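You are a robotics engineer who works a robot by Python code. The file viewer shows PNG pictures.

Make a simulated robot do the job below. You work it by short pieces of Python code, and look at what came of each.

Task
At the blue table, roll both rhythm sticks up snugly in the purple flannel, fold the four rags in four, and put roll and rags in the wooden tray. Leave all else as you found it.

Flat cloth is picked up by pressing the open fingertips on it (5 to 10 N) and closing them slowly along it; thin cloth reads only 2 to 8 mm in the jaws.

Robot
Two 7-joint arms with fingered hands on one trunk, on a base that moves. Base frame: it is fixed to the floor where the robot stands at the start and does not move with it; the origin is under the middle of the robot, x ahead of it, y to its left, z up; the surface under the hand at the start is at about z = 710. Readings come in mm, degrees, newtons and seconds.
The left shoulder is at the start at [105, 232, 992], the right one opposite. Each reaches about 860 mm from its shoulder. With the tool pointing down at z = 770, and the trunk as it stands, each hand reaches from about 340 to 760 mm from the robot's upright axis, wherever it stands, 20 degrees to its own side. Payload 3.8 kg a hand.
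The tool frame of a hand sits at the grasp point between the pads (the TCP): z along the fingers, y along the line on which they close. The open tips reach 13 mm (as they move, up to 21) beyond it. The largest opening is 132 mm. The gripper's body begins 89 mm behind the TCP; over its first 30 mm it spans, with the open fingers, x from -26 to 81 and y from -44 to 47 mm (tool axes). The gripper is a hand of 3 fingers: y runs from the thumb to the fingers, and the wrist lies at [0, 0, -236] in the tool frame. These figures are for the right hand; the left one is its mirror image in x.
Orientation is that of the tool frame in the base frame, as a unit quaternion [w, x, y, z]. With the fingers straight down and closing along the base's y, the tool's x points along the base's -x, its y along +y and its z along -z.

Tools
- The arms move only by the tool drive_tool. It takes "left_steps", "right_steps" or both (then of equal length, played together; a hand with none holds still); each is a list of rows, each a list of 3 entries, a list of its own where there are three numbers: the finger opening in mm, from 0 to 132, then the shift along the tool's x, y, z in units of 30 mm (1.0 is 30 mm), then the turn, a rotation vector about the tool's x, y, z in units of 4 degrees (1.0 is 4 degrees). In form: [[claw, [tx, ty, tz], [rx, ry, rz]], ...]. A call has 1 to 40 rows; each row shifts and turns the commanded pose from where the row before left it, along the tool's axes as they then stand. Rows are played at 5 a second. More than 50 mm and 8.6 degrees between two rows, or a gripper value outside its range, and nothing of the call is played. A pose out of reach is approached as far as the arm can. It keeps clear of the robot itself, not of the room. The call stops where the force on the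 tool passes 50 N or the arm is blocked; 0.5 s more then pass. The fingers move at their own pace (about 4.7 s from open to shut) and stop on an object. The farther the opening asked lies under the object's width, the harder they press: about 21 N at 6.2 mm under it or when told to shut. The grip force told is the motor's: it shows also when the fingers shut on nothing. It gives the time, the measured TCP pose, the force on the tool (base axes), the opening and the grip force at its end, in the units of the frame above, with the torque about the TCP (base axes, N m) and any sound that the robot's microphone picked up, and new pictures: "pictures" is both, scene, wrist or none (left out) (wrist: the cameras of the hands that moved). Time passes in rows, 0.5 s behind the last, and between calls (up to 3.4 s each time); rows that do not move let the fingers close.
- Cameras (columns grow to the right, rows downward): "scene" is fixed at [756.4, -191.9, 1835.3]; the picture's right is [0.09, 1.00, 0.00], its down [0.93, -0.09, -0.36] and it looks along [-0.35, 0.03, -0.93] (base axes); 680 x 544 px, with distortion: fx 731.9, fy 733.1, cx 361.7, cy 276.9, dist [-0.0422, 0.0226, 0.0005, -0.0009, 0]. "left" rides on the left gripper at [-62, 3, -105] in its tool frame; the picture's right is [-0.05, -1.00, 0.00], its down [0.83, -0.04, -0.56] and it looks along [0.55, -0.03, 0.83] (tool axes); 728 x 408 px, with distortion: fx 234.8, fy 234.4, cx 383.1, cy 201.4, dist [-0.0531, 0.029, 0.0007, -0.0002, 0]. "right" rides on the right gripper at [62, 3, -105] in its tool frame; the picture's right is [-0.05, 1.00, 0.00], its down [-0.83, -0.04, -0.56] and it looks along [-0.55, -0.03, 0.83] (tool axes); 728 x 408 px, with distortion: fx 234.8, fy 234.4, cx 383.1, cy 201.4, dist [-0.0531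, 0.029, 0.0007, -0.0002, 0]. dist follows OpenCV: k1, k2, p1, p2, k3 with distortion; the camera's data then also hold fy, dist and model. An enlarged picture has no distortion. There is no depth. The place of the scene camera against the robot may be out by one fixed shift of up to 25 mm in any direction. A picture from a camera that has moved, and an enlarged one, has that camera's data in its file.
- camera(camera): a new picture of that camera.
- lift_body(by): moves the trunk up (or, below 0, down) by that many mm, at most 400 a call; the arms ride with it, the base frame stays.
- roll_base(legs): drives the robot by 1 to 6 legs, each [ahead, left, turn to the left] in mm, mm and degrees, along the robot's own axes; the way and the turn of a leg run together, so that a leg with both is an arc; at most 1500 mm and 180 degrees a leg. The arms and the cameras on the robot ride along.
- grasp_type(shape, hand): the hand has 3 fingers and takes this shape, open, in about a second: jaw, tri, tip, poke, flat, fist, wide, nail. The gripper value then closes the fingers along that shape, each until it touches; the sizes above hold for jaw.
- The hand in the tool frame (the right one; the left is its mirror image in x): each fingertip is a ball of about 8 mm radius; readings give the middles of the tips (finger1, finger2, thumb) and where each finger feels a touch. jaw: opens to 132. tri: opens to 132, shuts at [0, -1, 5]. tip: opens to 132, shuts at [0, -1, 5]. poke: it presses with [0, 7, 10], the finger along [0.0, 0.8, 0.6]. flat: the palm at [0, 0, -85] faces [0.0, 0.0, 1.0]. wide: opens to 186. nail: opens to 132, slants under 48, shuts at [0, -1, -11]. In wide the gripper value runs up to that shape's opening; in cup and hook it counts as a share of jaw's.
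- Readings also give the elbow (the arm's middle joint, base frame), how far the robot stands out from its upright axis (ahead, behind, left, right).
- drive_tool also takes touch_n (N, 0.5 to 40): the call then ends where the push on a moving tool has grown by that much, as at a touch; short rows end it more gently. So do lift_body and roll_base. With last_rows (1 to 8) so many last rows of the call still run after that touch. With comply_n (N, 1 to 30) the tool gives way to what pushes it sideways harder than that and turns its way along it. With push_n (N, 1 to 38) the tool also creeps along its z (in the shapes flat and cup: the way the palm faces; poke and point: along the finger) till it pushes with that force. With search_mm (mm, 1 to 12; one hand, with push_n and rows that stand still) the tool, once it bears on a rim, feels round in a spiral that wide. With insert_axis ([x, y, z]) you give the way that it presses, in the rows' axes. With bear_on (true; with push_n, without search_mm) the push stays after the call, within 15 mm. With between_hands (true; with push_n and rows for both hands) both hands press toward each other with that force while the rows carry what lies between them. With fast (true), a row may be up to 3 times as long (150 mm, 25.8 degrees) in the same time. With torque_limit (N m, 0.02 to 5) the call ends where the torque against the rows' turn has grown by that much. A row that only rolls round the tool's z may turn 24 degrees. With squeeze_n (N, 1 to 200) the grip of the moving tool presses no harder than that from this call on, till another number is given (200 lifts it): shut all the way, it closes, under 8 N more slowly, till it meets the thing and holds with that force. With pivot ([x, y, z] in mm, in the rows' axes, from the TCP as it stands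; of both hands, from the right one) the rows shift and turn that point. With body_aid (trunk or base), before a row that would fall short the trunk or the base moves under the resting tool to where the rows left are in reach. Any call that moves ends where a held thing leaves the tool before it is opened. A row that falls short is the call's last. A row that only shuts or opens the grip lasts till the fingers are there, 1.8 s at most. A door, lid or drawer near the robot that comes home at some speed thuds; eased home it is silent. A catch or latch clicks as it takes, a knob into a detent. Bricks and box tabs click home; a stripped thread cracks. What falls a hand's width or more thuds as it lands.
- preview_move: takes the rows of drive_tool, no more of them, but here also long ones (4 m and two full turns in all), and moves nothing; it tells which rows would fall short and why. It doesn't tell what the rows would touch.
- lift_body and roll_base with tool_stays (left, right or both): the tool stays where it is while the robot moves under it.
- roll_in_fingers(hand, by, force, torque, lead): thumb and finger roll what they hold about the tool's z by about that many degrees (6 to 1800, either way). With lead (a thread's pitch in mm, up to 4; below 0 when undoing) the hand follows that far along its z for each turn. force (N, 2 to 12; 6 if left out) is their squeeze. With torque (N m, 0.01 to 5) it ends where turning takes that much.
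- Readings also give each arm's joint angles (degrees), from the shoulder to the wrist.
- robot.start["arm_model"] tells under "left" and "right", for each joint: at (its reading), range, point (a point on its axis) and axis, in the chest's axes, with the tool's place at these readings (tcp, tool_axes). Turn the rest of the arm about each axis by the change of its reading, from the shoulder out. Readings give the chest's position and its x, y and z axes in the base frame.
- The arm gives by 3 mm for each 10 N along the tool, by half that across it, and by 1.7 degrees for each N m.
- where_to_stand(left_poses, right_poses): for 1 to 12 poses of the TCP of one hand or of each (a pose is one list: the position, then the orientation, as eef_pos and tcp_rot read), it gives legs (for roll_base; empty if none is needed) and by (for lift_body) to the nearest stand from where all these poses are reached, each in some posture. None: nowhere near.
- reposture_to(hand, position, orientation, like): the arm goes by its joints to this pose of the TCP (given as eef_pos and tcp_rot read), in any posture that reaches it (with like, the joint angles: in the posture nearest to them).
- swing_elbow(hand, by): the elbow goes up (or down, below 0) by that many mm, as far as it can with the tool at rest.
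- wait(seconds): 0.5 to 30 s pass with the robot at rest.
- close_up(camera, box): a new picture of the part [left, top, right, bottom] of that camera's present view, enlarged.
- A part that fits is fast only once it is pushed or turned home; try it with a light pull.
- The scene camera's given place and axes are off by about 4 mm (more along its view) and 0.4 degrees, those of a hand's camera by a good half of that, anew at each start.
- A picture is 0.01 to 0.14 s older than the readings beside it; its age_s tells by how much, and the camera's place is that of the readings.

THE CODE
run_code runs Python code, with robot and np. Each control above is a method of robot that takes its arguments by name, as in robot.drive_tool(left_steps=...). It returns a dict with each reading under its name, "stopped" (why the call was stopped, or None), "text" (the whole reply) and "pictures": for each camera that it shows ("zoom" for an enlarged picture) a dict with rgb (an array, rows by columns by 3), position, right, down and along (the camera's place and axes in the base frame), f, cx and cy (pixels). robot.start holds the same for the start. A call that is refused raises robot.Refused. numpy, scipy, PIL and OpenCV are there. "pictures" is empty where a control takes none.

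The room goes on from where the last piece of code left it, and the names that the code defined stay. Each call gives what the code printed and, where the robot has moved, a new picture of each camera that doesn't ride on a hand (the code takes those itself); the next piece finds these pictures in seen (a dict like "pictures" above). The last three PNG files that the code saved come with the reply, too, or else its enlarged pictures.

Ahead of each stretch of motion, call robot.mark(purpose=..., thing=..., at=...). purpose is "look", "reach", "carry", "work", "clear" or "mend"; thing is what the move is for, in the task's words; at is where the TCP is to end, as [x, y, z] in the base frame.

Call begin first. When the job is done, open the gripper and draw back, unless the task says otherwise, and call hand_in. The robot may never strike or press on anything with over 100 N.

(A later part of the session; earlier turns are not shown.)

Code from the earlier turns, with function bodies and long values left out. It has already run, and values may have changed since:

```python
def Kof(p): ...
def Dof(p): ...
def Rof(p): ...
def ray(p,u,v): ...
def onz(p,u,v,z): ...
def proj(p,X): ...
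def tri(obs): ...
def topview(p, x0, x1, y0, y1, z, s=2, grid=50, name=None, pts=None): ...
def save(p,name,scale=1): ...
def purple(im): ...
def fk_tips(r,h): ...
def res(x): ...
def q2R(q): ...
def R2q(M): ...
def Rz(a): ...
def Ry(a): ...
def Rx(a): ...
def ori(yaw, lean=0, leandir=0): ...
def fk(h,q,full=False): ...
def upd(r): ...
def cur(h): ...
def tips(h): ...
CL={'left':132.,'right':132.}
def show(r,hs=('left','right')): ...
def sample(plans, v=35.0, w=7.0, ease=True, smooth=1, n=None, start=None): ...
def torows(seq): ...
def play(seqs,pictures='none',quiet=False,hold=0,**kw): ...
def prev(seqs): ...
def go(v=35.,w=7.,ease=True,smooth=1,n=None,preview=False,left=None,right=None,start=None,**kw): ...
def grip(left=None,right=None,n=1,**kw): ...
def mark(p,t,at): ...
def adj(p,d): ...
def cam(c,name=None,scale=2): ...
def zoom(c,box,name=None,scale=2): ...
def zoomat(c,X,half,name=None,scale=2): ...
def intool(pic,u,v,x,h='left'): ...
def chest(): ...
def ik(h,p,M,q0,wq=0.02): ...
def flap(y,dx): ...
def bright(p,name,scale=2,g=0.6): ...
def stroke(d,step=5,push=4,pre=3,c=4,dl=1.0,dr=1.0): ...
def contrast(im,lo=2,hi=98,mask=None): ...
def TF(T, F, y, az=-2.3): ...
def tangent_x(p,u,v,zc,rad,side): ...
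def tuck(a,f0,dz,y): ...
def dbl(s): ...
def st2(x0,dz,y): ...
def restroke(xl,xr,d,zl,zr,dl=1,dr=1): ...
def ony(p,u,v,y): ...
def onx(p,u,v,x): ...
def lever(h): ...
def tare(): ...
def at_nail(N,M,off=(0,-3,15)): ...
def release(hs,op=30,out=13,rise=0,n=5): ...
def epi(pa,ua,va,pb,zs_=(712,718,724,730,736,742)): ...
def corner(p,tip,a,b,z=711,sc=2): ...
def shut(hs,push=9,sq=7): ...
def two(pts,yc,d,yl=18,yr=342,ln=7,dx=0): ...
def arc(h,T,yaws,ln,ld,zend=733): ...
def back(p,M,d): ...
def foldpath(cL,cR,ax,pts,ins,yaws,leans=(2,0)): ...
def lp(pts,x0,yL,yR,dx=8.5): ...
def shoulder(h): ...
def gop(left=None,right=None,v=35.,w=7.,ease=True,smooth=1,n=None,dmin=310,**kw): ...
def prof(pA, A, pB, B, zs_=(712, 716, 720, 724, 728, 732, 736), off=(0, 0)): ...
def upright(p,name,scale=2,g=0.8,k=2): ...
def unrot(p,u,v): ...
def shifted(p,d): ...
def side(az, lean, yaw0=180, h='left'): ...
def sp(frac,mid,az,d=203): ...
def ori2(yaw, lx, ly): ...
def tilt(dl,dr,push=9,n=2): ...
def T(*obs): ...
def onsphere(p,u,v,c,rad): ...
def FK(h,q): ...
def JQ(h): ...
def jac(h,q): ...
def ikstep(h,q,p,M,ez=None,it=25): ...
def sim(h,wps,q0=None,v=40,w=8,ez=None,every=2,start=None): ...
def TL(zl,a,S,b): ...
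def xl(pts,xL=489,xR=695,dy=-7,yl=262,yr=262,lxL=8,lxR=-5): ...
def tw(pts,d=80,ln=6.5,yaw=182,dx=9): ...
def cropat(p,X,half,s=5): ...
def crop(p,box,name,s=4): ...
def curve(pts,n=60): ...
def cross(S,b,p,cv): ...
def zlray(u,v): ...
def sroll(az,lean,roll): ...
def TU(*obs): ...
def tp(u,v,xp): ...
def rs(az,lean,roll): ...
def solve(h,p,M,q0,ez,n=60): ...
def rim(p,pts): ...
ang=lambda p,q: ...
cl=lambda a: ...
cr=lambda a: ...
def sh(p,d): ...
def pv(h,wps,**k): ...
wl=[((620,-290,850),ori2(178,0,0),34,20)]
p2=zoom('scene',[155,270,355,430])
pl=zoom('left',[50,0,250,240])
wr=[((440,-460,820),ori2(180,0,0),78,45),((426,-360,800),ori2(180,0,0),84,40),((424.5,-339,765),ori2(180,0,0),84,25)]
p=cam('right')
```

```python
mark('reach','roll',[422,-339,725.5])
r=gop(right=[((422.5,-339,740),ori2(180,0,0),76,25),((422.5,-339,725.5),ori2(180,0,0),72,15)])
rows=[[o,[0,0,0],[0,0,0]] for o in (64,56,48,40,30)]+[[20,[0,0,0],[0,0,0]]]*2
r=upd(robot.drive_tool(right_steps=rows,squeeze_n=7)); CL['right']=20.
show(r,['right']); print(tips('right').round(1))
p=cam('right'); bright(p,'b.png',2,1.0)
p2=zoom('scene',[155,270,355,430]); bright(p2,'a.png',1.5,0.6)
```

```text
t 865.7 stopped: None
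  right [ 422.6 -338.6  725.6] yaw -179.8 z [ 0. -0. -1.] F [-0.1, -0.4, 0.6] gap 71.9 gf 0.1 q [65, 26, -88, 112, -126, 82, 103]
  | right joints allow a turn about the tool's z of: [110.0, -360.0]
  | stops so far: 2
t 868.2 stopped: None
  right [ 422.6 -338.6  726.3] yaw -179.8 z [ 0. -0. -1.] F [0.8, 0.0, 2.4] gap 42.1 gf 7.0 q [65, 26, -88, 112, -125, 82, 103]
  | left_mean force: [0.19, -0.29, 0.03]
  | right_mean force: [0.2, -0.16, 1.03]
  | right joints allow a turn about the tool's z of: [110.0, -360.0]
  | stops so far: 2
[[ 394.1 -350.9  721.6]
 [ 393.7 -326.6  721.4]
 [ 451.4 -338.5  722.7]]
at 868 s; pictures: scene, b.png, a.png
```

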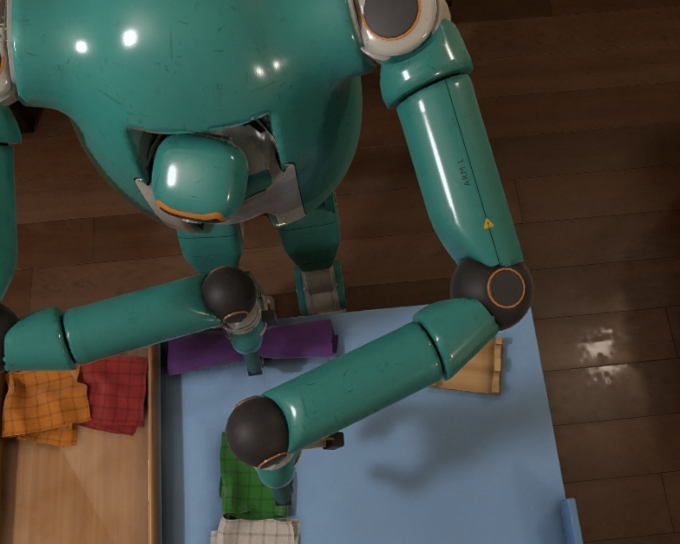

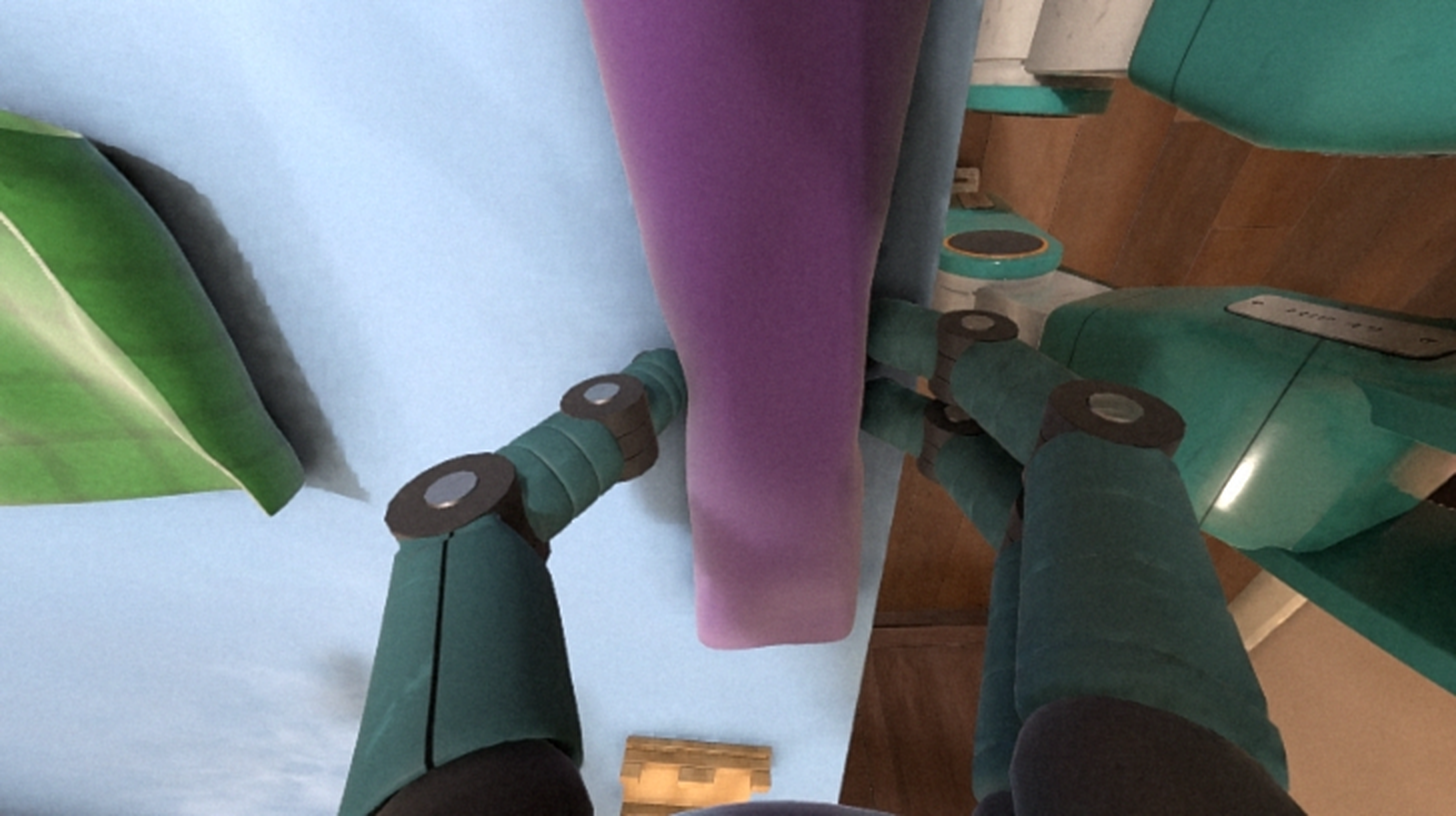

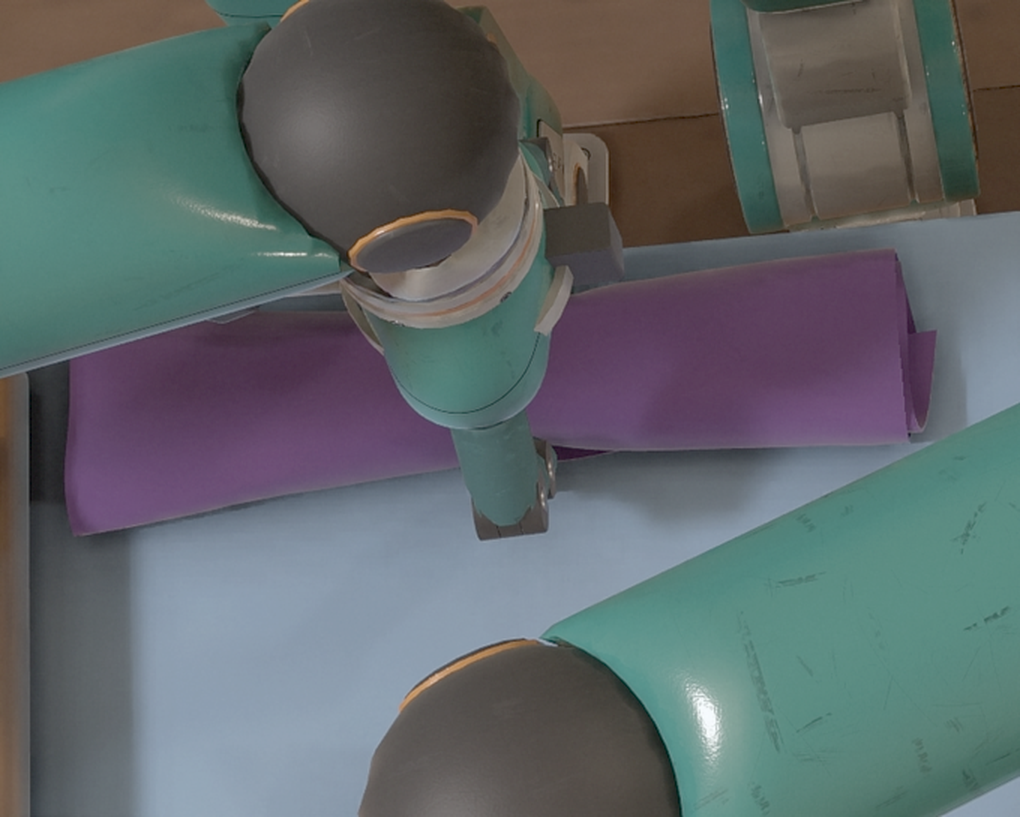

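```python
wr=[((426,-343,785),ori2(180,0,0),20,20),((445,-400,842),ori2(190,0,0),20,35),((530,-525,848),ori2(232,0,0),20,40),((640,-610,840),ori2(266,0,0),20,35),((660,-620,812),ori2(270,0,0),20,20)]
q=sim('right',wr+[((662,-690,734),ori2(270,0,0),20,20)],every=3)
print(pv('right',wr))
```

```text
0 [  65   26  -88  112 -125   82  103] elbow [ 465. -629. 1021.] margin 32 j 4
3 [  69   29  -84  118 -120   86  105] elbow [ 477. -638. 1047.] margin 25 j 4
6 [  74   42  -80  128 -111   86   90] elbow [ 478. -699. 1104.] margin 16 j 4
9 [  75   57  -80  126 -106   79   52] elbow [ 450. -763. 1146.] margin 17 j 4
12 [  76   66  -81  117 -100   74   10] elbow [ 424. -797. 1171.] margin 26 j 4
15 [ 76  66 -81  99 -94  71 -32] elbow [ 425. -797. 1172.] margin 43 j 6
18 [ 73  62 -82  86 -94  68 -50] elbow [ 431. -787. 1150.] margin 47 j 6
21 [ 68  61 -83  79 -94  63 -57] elbow [ 424. -790. 1129.] margin 51 j 6
23 [ 66  60 -83  74 -93  61 -61] elbow [ 421. -790. 1117.] margin 54 j 6
preview: every row is in reach
right fingertips at the last pose, as now bent (base frame): [[671.0, -650.0, 805.0], [647.0, -650.0, 805.0], [659.0, -592.0, 806.0]]
None
at 868 s; pictures: scene
```

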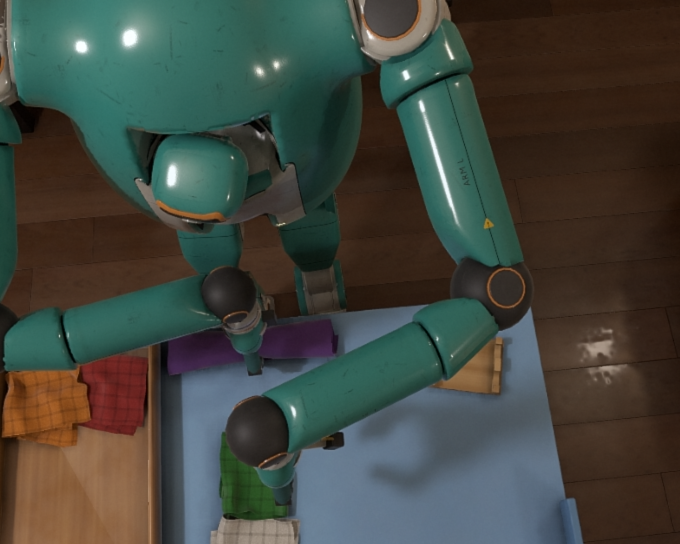

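```python
wr=[((425,-338,785),ori2(180,0,0),20,18),((432,-348,838),ori2(181,0,0),20,25),((475,-440,850),ori2(205,0,0),20,32),((555,-545,850),ori2(240,0,0),20,32),((640,-608,842),ori2(266,0,0),20,30),((660,-620,812),ori2(270,0,0),20,18)]
mark('carry','roll',[660,-620,812])
r=gop(right=wr,w=6.)
p=cam('right'); bright(p,'b.png',2,1.0)
p2=zoom('scene',[0,374,170,544]); bright(p2,'a.png',1.5,0.6)
pl=zoom('left',[270,250,490,374]); bright(pl,'c.png',2,0.7)
```

```text
t 869.6 stopped: stopped in row 6 (right hand): the held thing left the tool; the commanded pose is now the measured one
  right [ 428.6 -344.4  813.7] yaw -179.8 z [-0.  0. -1.] F [-0.1, -0.4, 0.4] gap 26.0 gf 0.0 q [72, 30, -81, 122, -115, 89, 106]
  | right joints allow a turn about the tool's z of: [80.0, -290.0]
  | stops so far: 2
  | stopped in row 6 (right hand): the held thing left the tool; the commanded pose is now the measured one
  err right [-231.4  275.6    1.7] 89.8
at 870 s; pictures: scene, b.png, a.png, c.png
```

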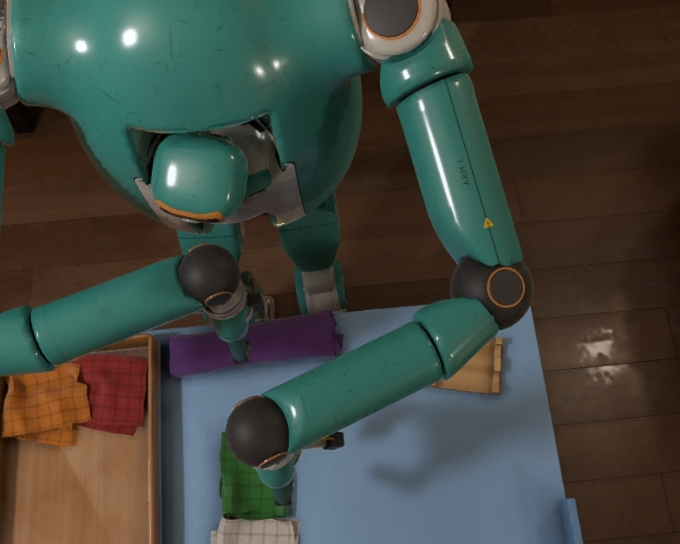

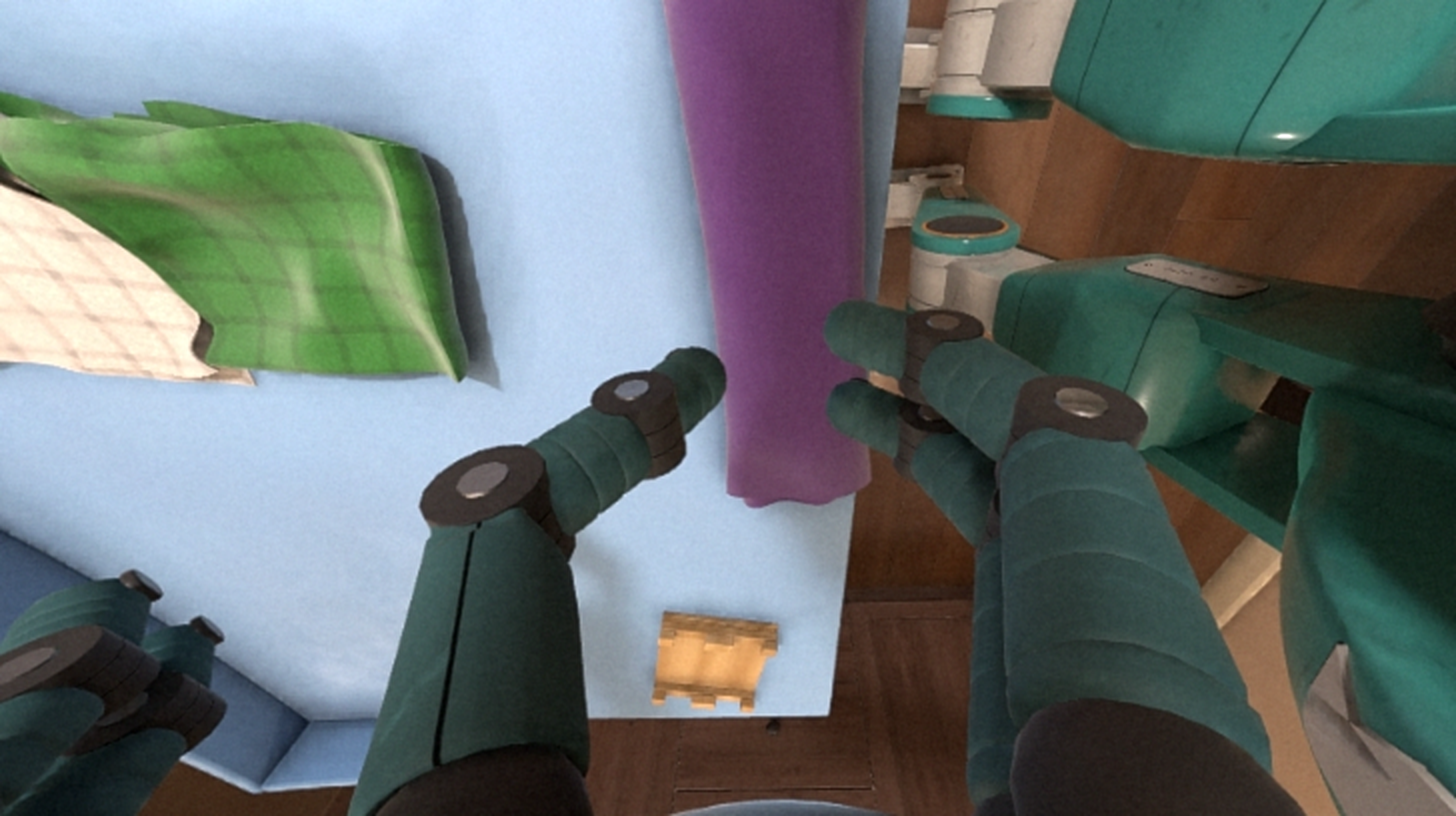

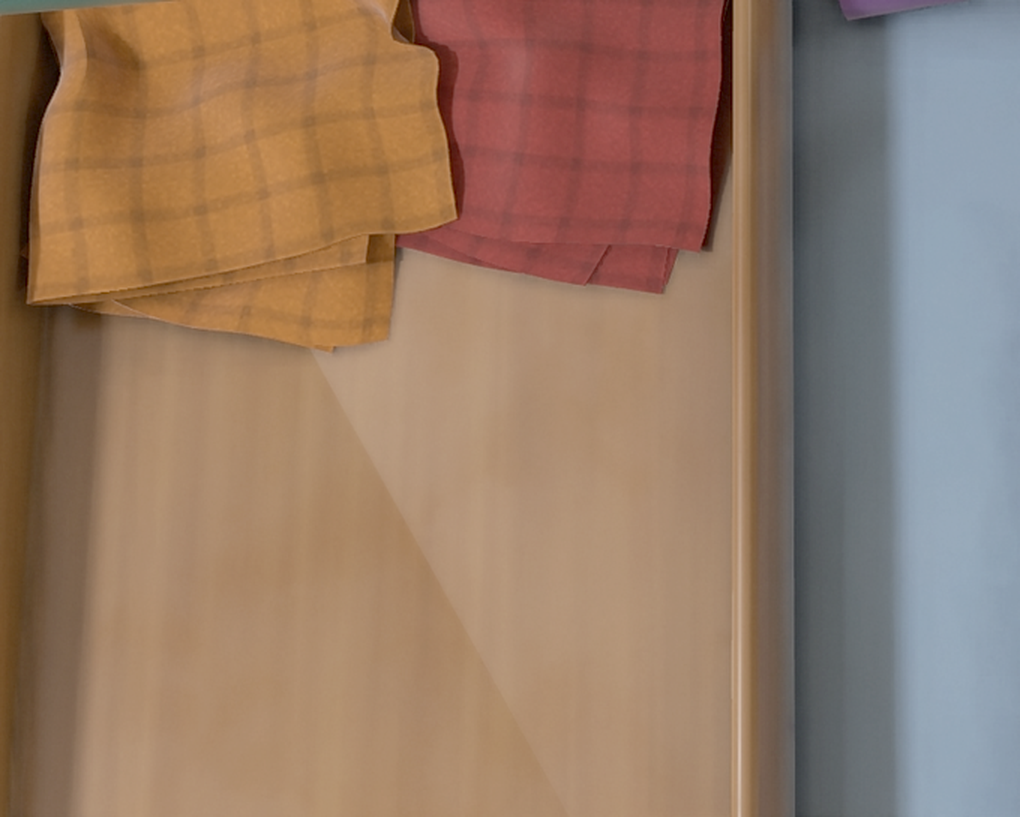

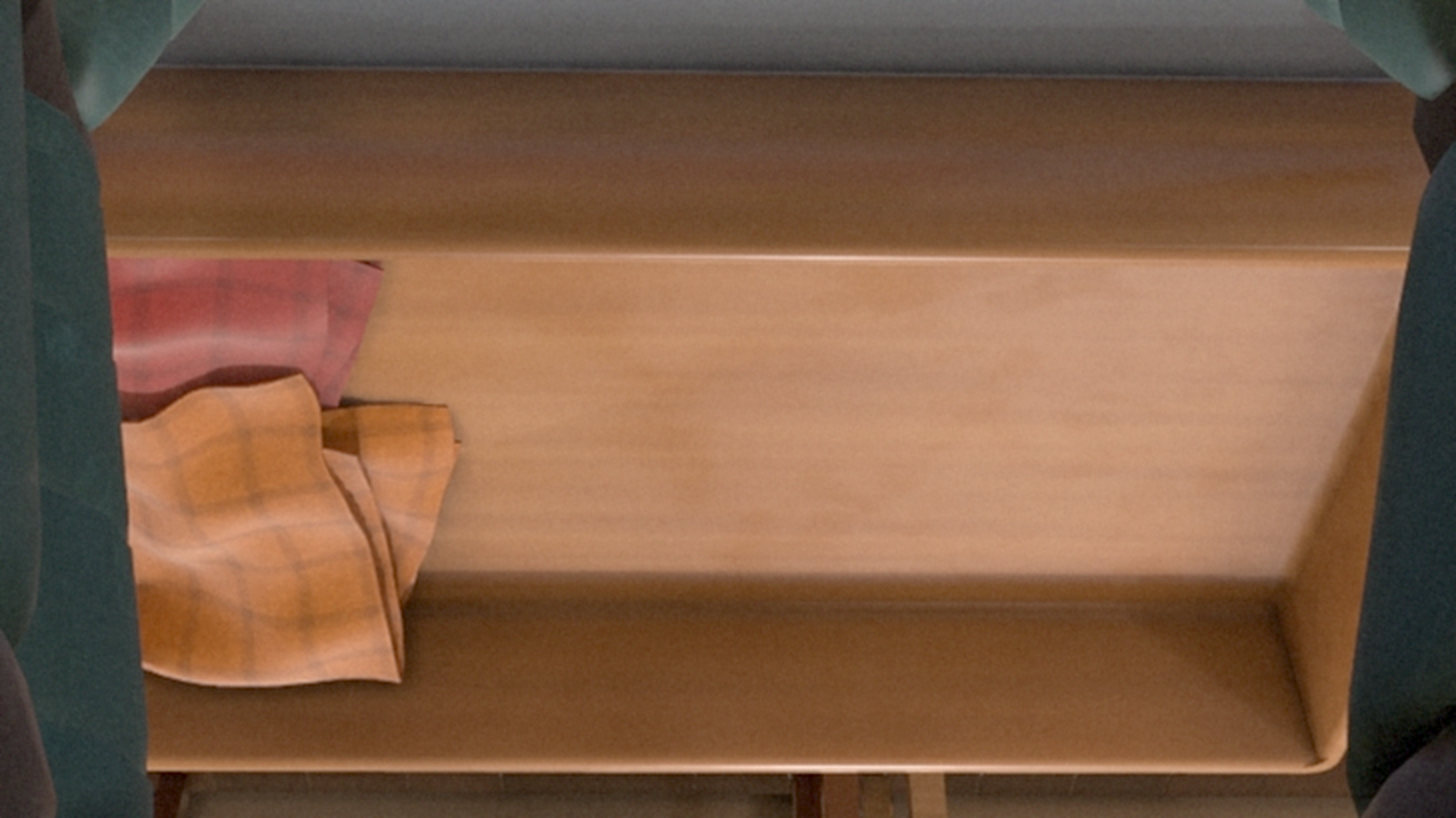

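```python
p2=zoom('scene',[155,270,355,430]); bright(p2,'a.png',2,0.6)
pl=zoom('left',[40,0,260,240]); bright(pl,'c.png',2,0.7)
topview(p2,350,500,-500,-170,728,4,20,'b.png')
print(r['text'][-700:])
```

```text
.08, 0.0, 0.0]
right_finger_gap: 26.0
right_gripper_force: 0.0
right_shape: jaw
right_fingertips: [[12.7, 21.4, 5.0], [-12.6, 22.5, 4.7], [-0.6, -21.7, 4.3]]
right_joint angles: [71.8, 29.8, -80.9, 121.7, -115.3, 88.8, 106.1]
right_elbow: [486.1, -637.9, 1068.0]
right joints allow a turn about the tool's z of: [80.0, -290.0]
trunk travel left (down, up): [-478.0, 3.0]
robot x, y, heading: [164.5, -337.7, 0.1]
stands out: [520.0, 280.0, 380.0, 370.0]
chest position: [151.7, -331.9, 1180.9]
chest axes: [[0.9904, 0.0018, -0.1385], [-0.0018, 1.0, 0.0], [0.1385, 0.0002, 0.9904]]
stops so far: 2
stopped in row 6 (right hand): the held thing left the tool; the commanded pose is now the measured one
at 870 s; pictures: a.png, c.png, b.png
```

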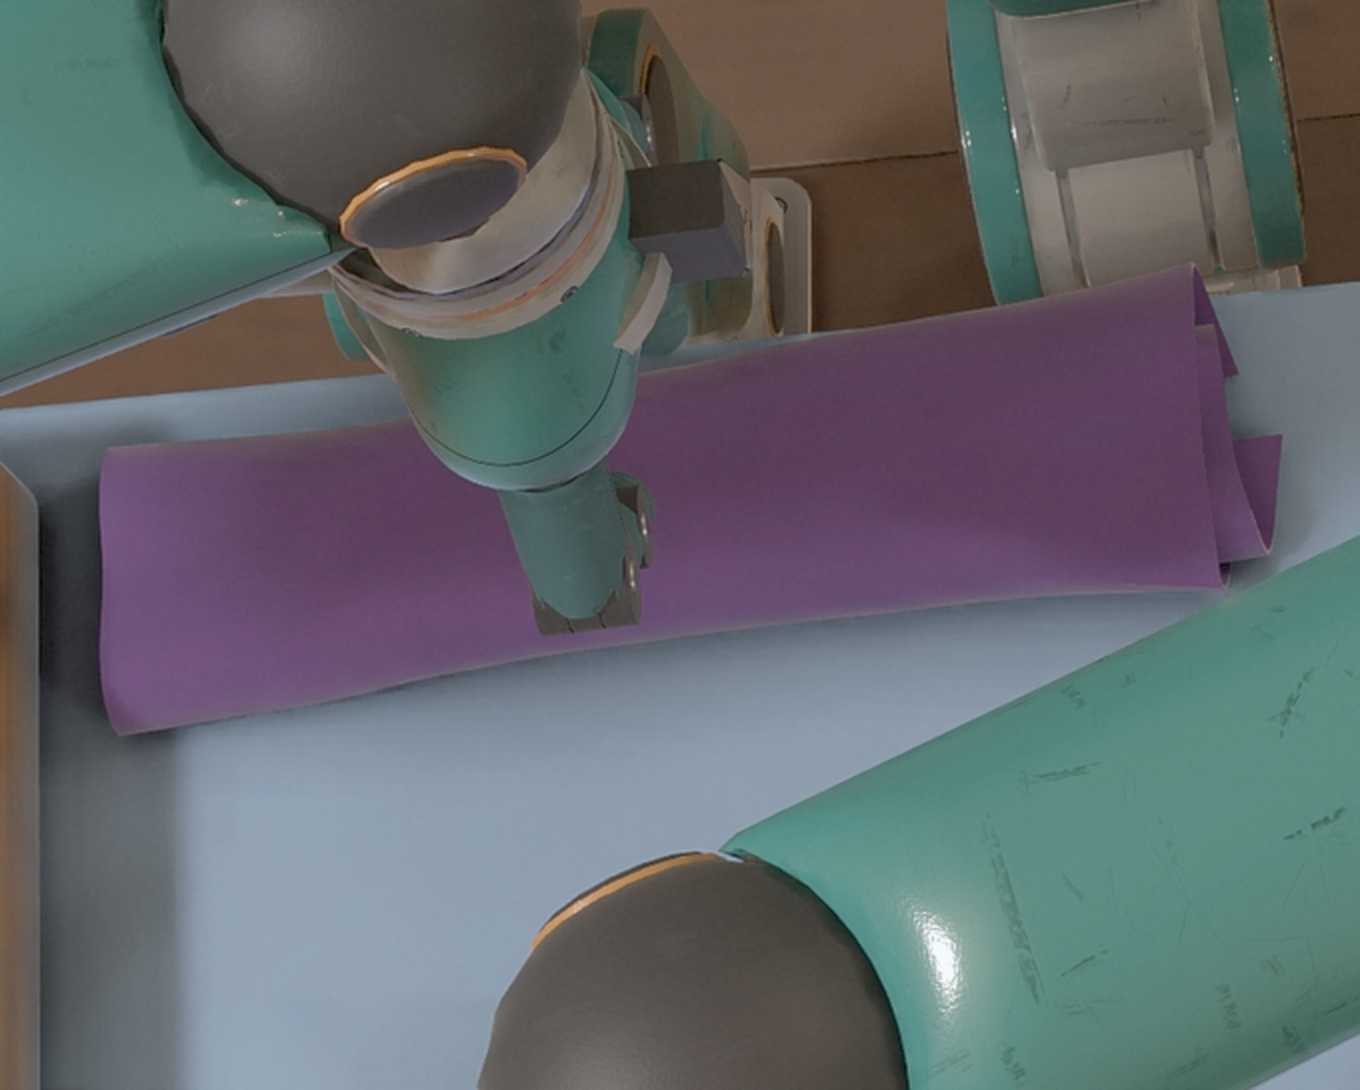

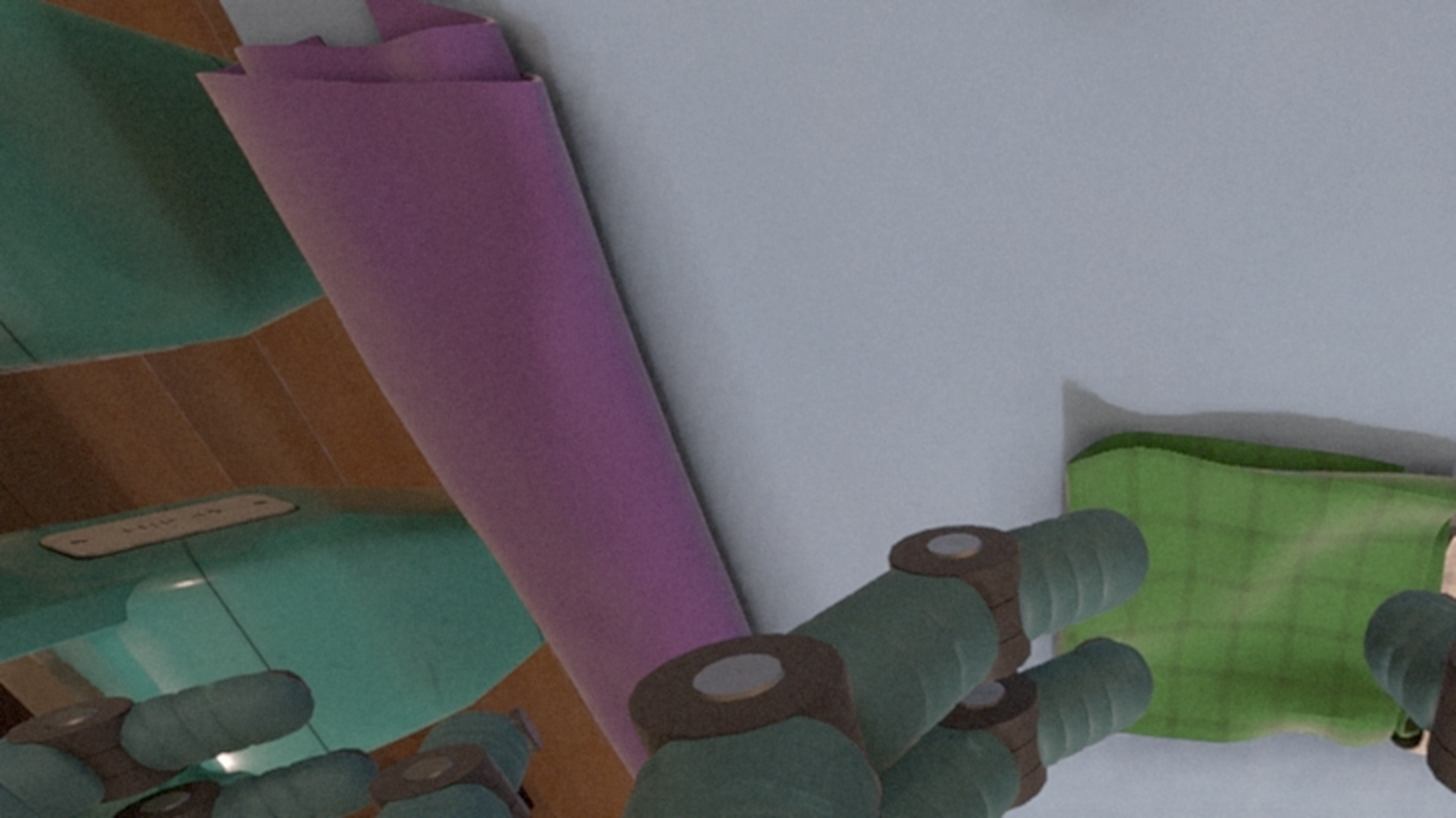

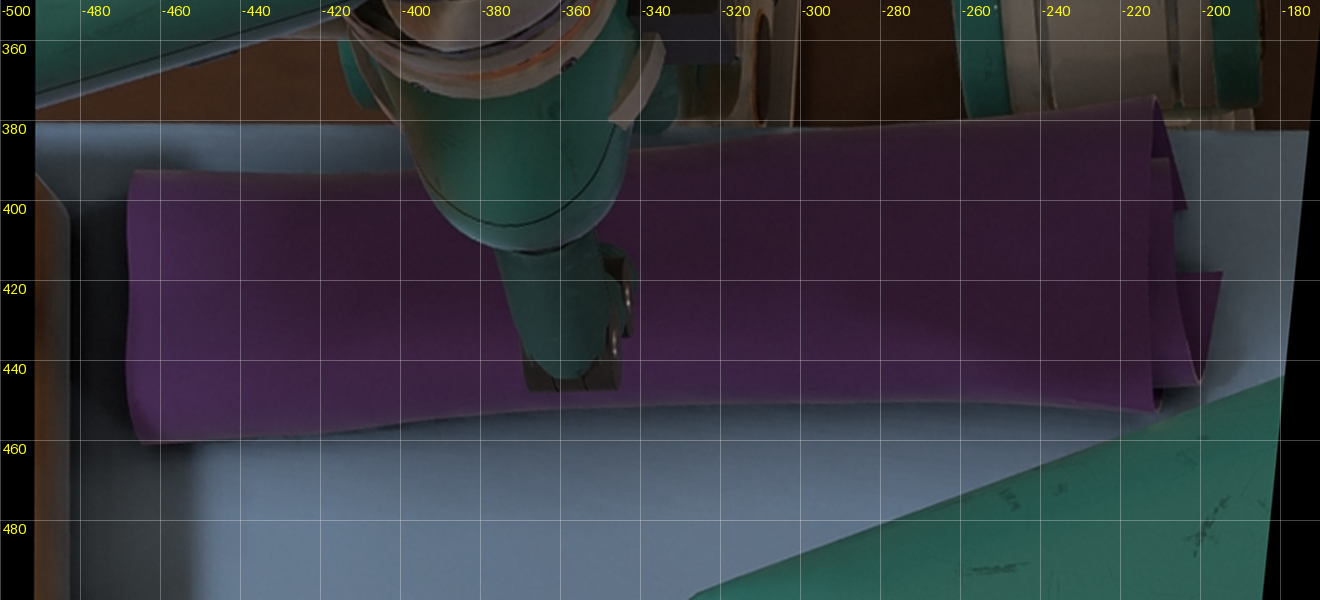

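```python
CL['right']=26.
mark('mend','roll',[428,-337,765])
r=gop(right=[((428,-340,790),ori2(180,0,0),45,12),((428,-337,765),ori2(180,0,0),60,12)])
p=cam('right'); bright(p,'b.png',2,0.8)
topview(p,350,500,-440,-170,725,4,20,'a.png')
pl=zoom('left',[0,100,260,300]); bright(pl,'c.png',2,0.7)
print(tips('right').round())
```

```text
t 871.1 stopped: None
  right [ 428.  -337.3  765. ] yaw -179.8 z [-0.  0. -1.] F [-0.2, -0.3, 0.3] gap 59.8 gf 0.0 q [68, 27, -85, 116, -121, 85, 104]
  | right joints allow a turn about the tool's z of: [90.0, -360.0]
  | stops so far: 2
[[ 391. -349.  760.]
 [ 391. -326.  760.]
 [ 468. -337.  761.]]
at 871 s; pictures: scene, b.png, a.png, c.png
```

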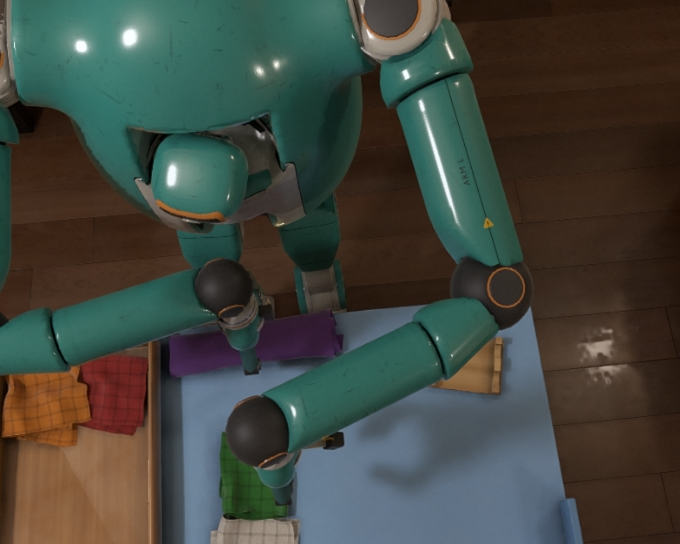

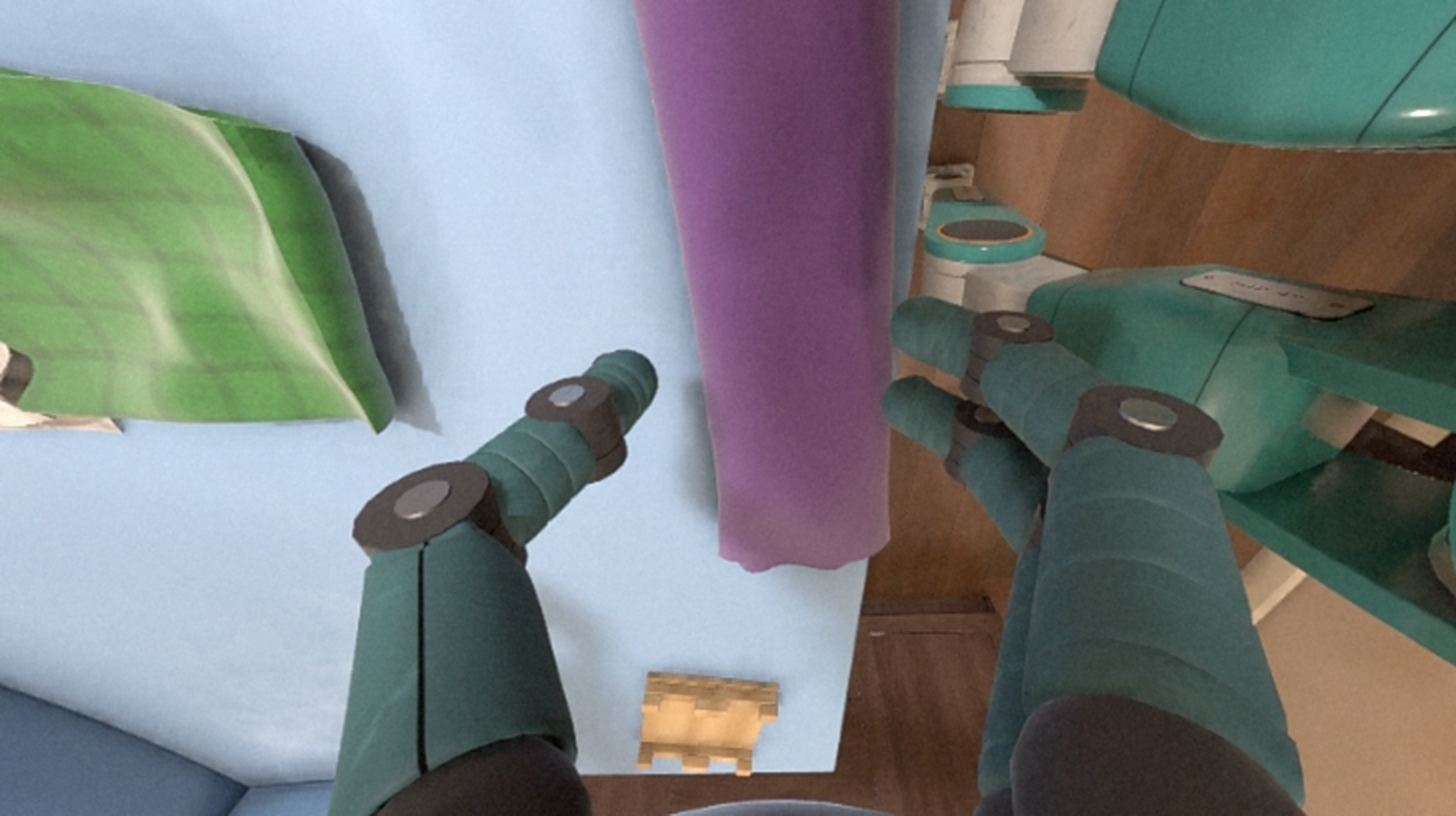

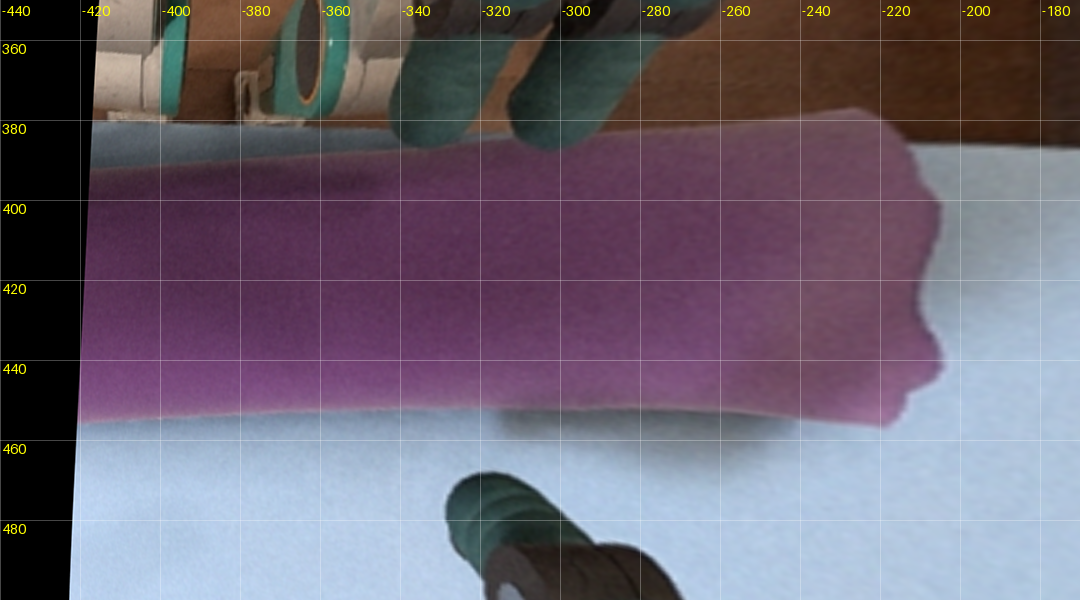

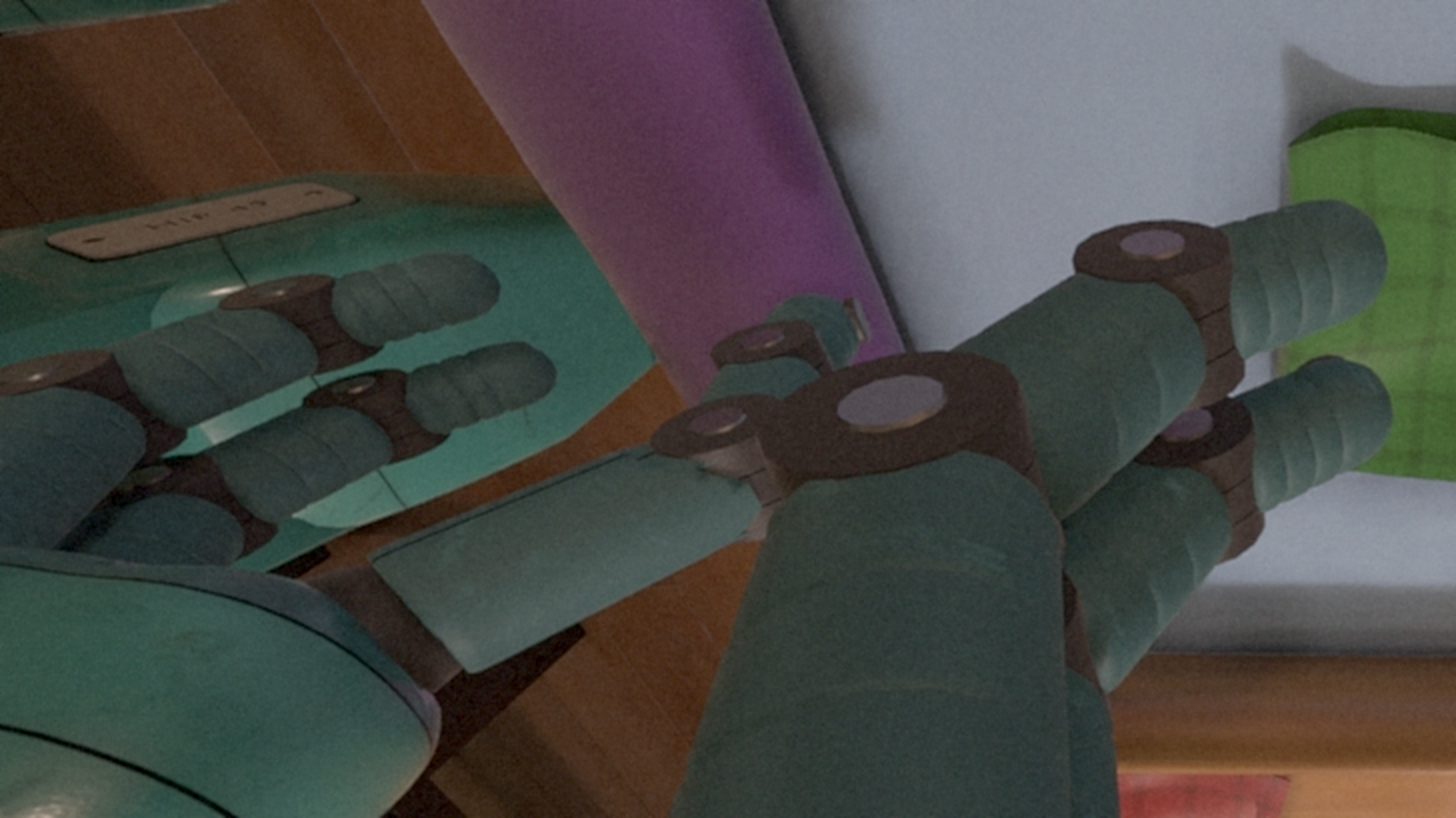

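```python
tare()
mark('mend','roll',[427,-337,722])
r=gop(right=[((427,-337,742),ori2(181,0,0),60,15),((427,-337,720),ori2(181,0,0),60,6)],touch_n=3)
print(lever('right'),tips('right').round(1))
p=cam('right'); bright(p,'b.png',2,0.8)
p2=zoom('scene',[155,270,355,430]); bright(p2,'a.png',1.5,0.6)
```

```text
t 873.8 stopped: stopped in row 7 (right hand): the force on the tool changed by as much as was asked; the commanded pose now lies on the row's line, as far along as the tool got
  right [ 426.8 -336.9  723.7] yaw -179.4 z [-0. -0. -1.] F [-0.1, -0.3, 2.0] gap 60.5 gf 0.1 q [65, 25, -88, 110, -125, 82, 101]
  | right joints allow a turn about the tool's z of: [110.0, -350.0]
  | stops so far: 2
  | stopped in row 7 (right hand): the force on the tool changed by as much as was asked; the commanded pose now lies on the row's line, as far along as the tool got
  err right [-0.2  0.1  3.7] 0.4
Fz 2.0 lever y 50 x 4 [[ 389.4 -349.2  718.6]
 [ 388.4 -324.7  718.1]
 [ 466.5 -336.4  719.1]]
at 874 s; pictures: scene, b.png, a.png
```

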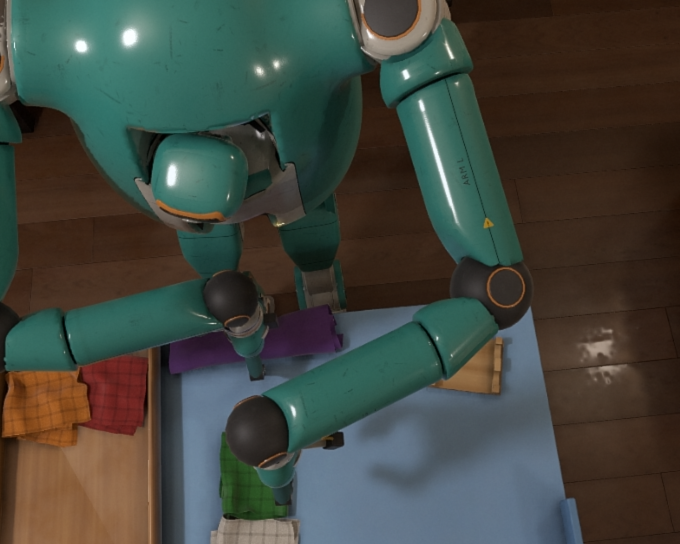

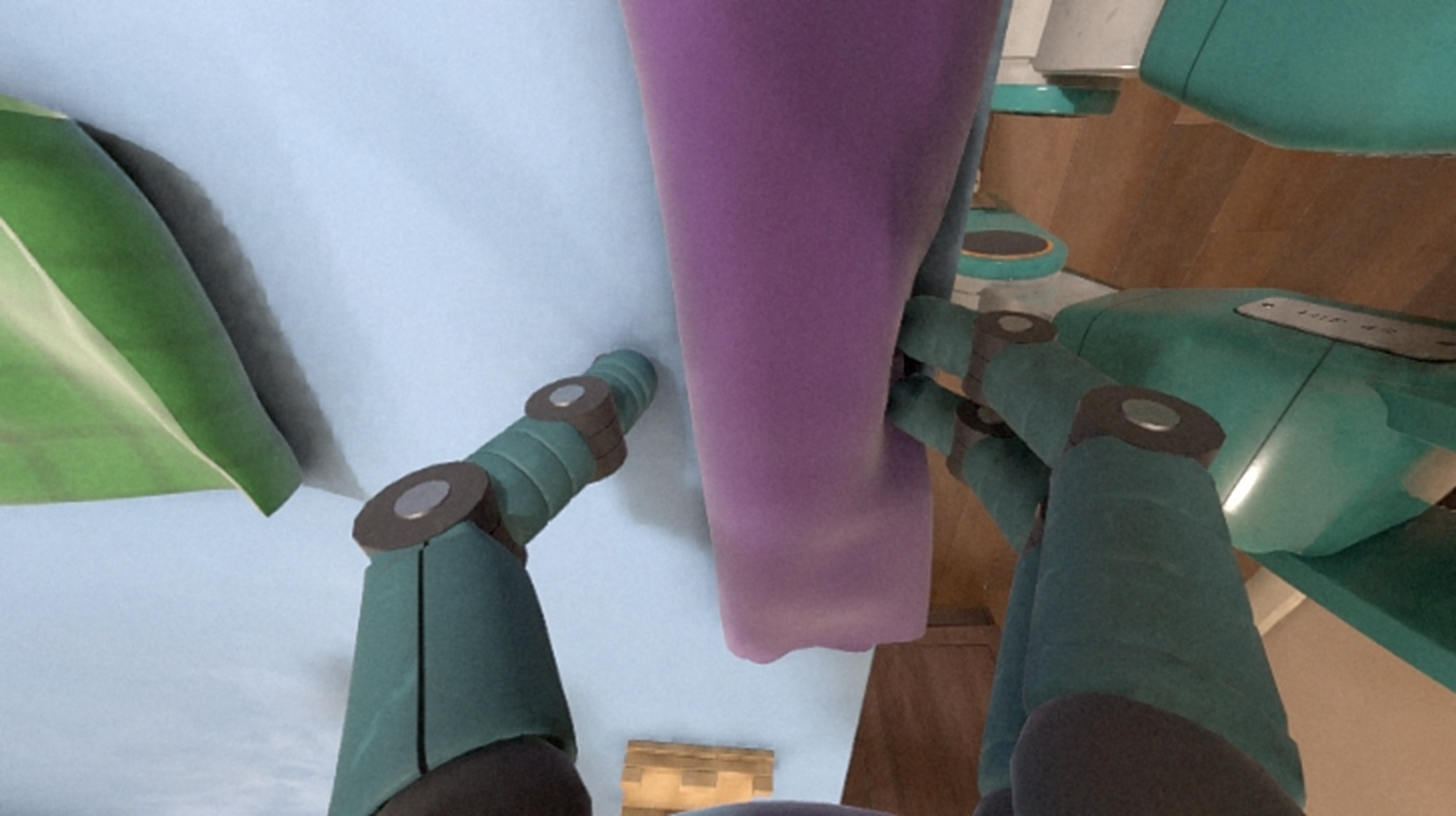

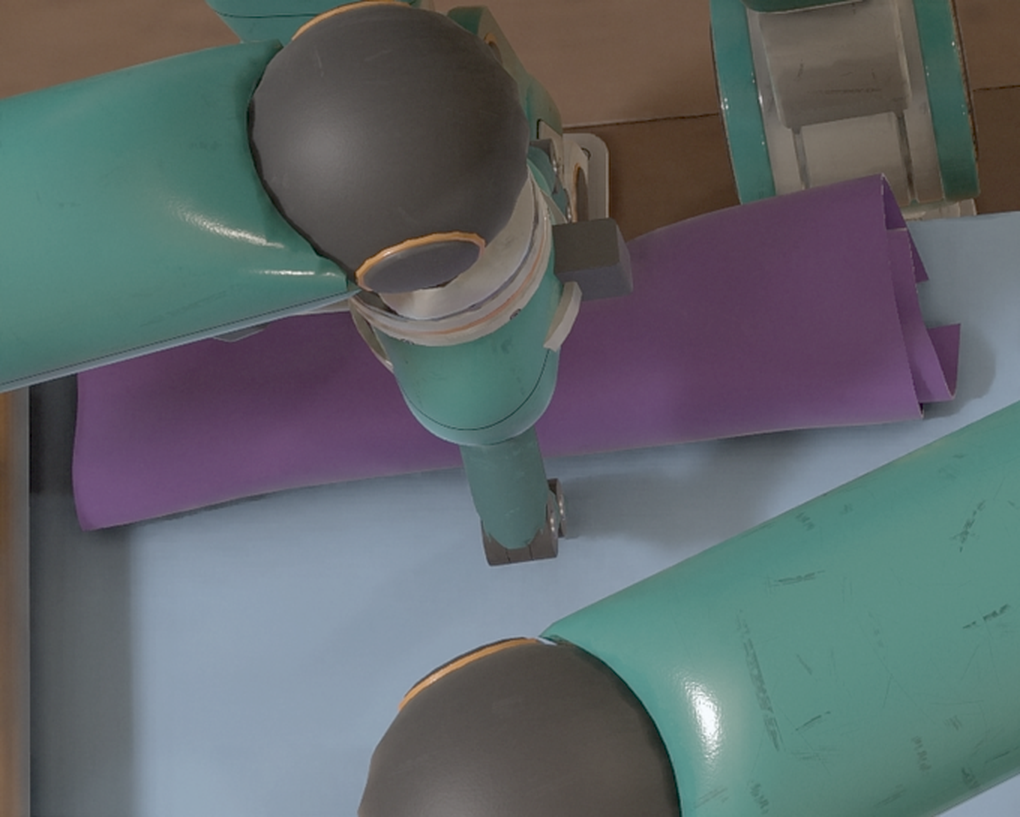

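```python
mark('mend','roll',[427,-337,738])
rows=[[o,[0,0,0],[0,0,0]] for o in (54,48,42,36,28)]+[[20,[0,0,0],[0,0,0]]]*2
r=upd(robot.drive_tool(right_steps=rows,squeeze_n=7)); CL['right']=20.
show(r,['right']); print(tips('right').round(1))
p=cam('right'); bright(p,'b.png',2,0.8)
p2=zoom('scene',[155,270,355,430]); bright(p2,'a.png',1.5,0.6)
```

```text
t 875.8 stopped: None
  right [ 426.7 -336.8  724. ] yaw -179.4 z [ 0. -0. -1.] F [-1.0, -0.2, 2.4] gap 43.4 gf 7.2 q [65, 25, -88, 111, -125, 82, 101]
  | left_mean force: [0.13, -0.33, 0.0]
  | right_mean force: [-0.65, -0.28, 2.08]
  | right joints allow a turn about the tool's z of: [110.0, -350.0]
  | stops so far: 2
[[ 395.8 -349.3  719.1]
 [ 395.8 -324.7  718.6]
 [ 454.6 -336.4  720.7]]
at 876 s; pictures: scene, b.png, a.png
```

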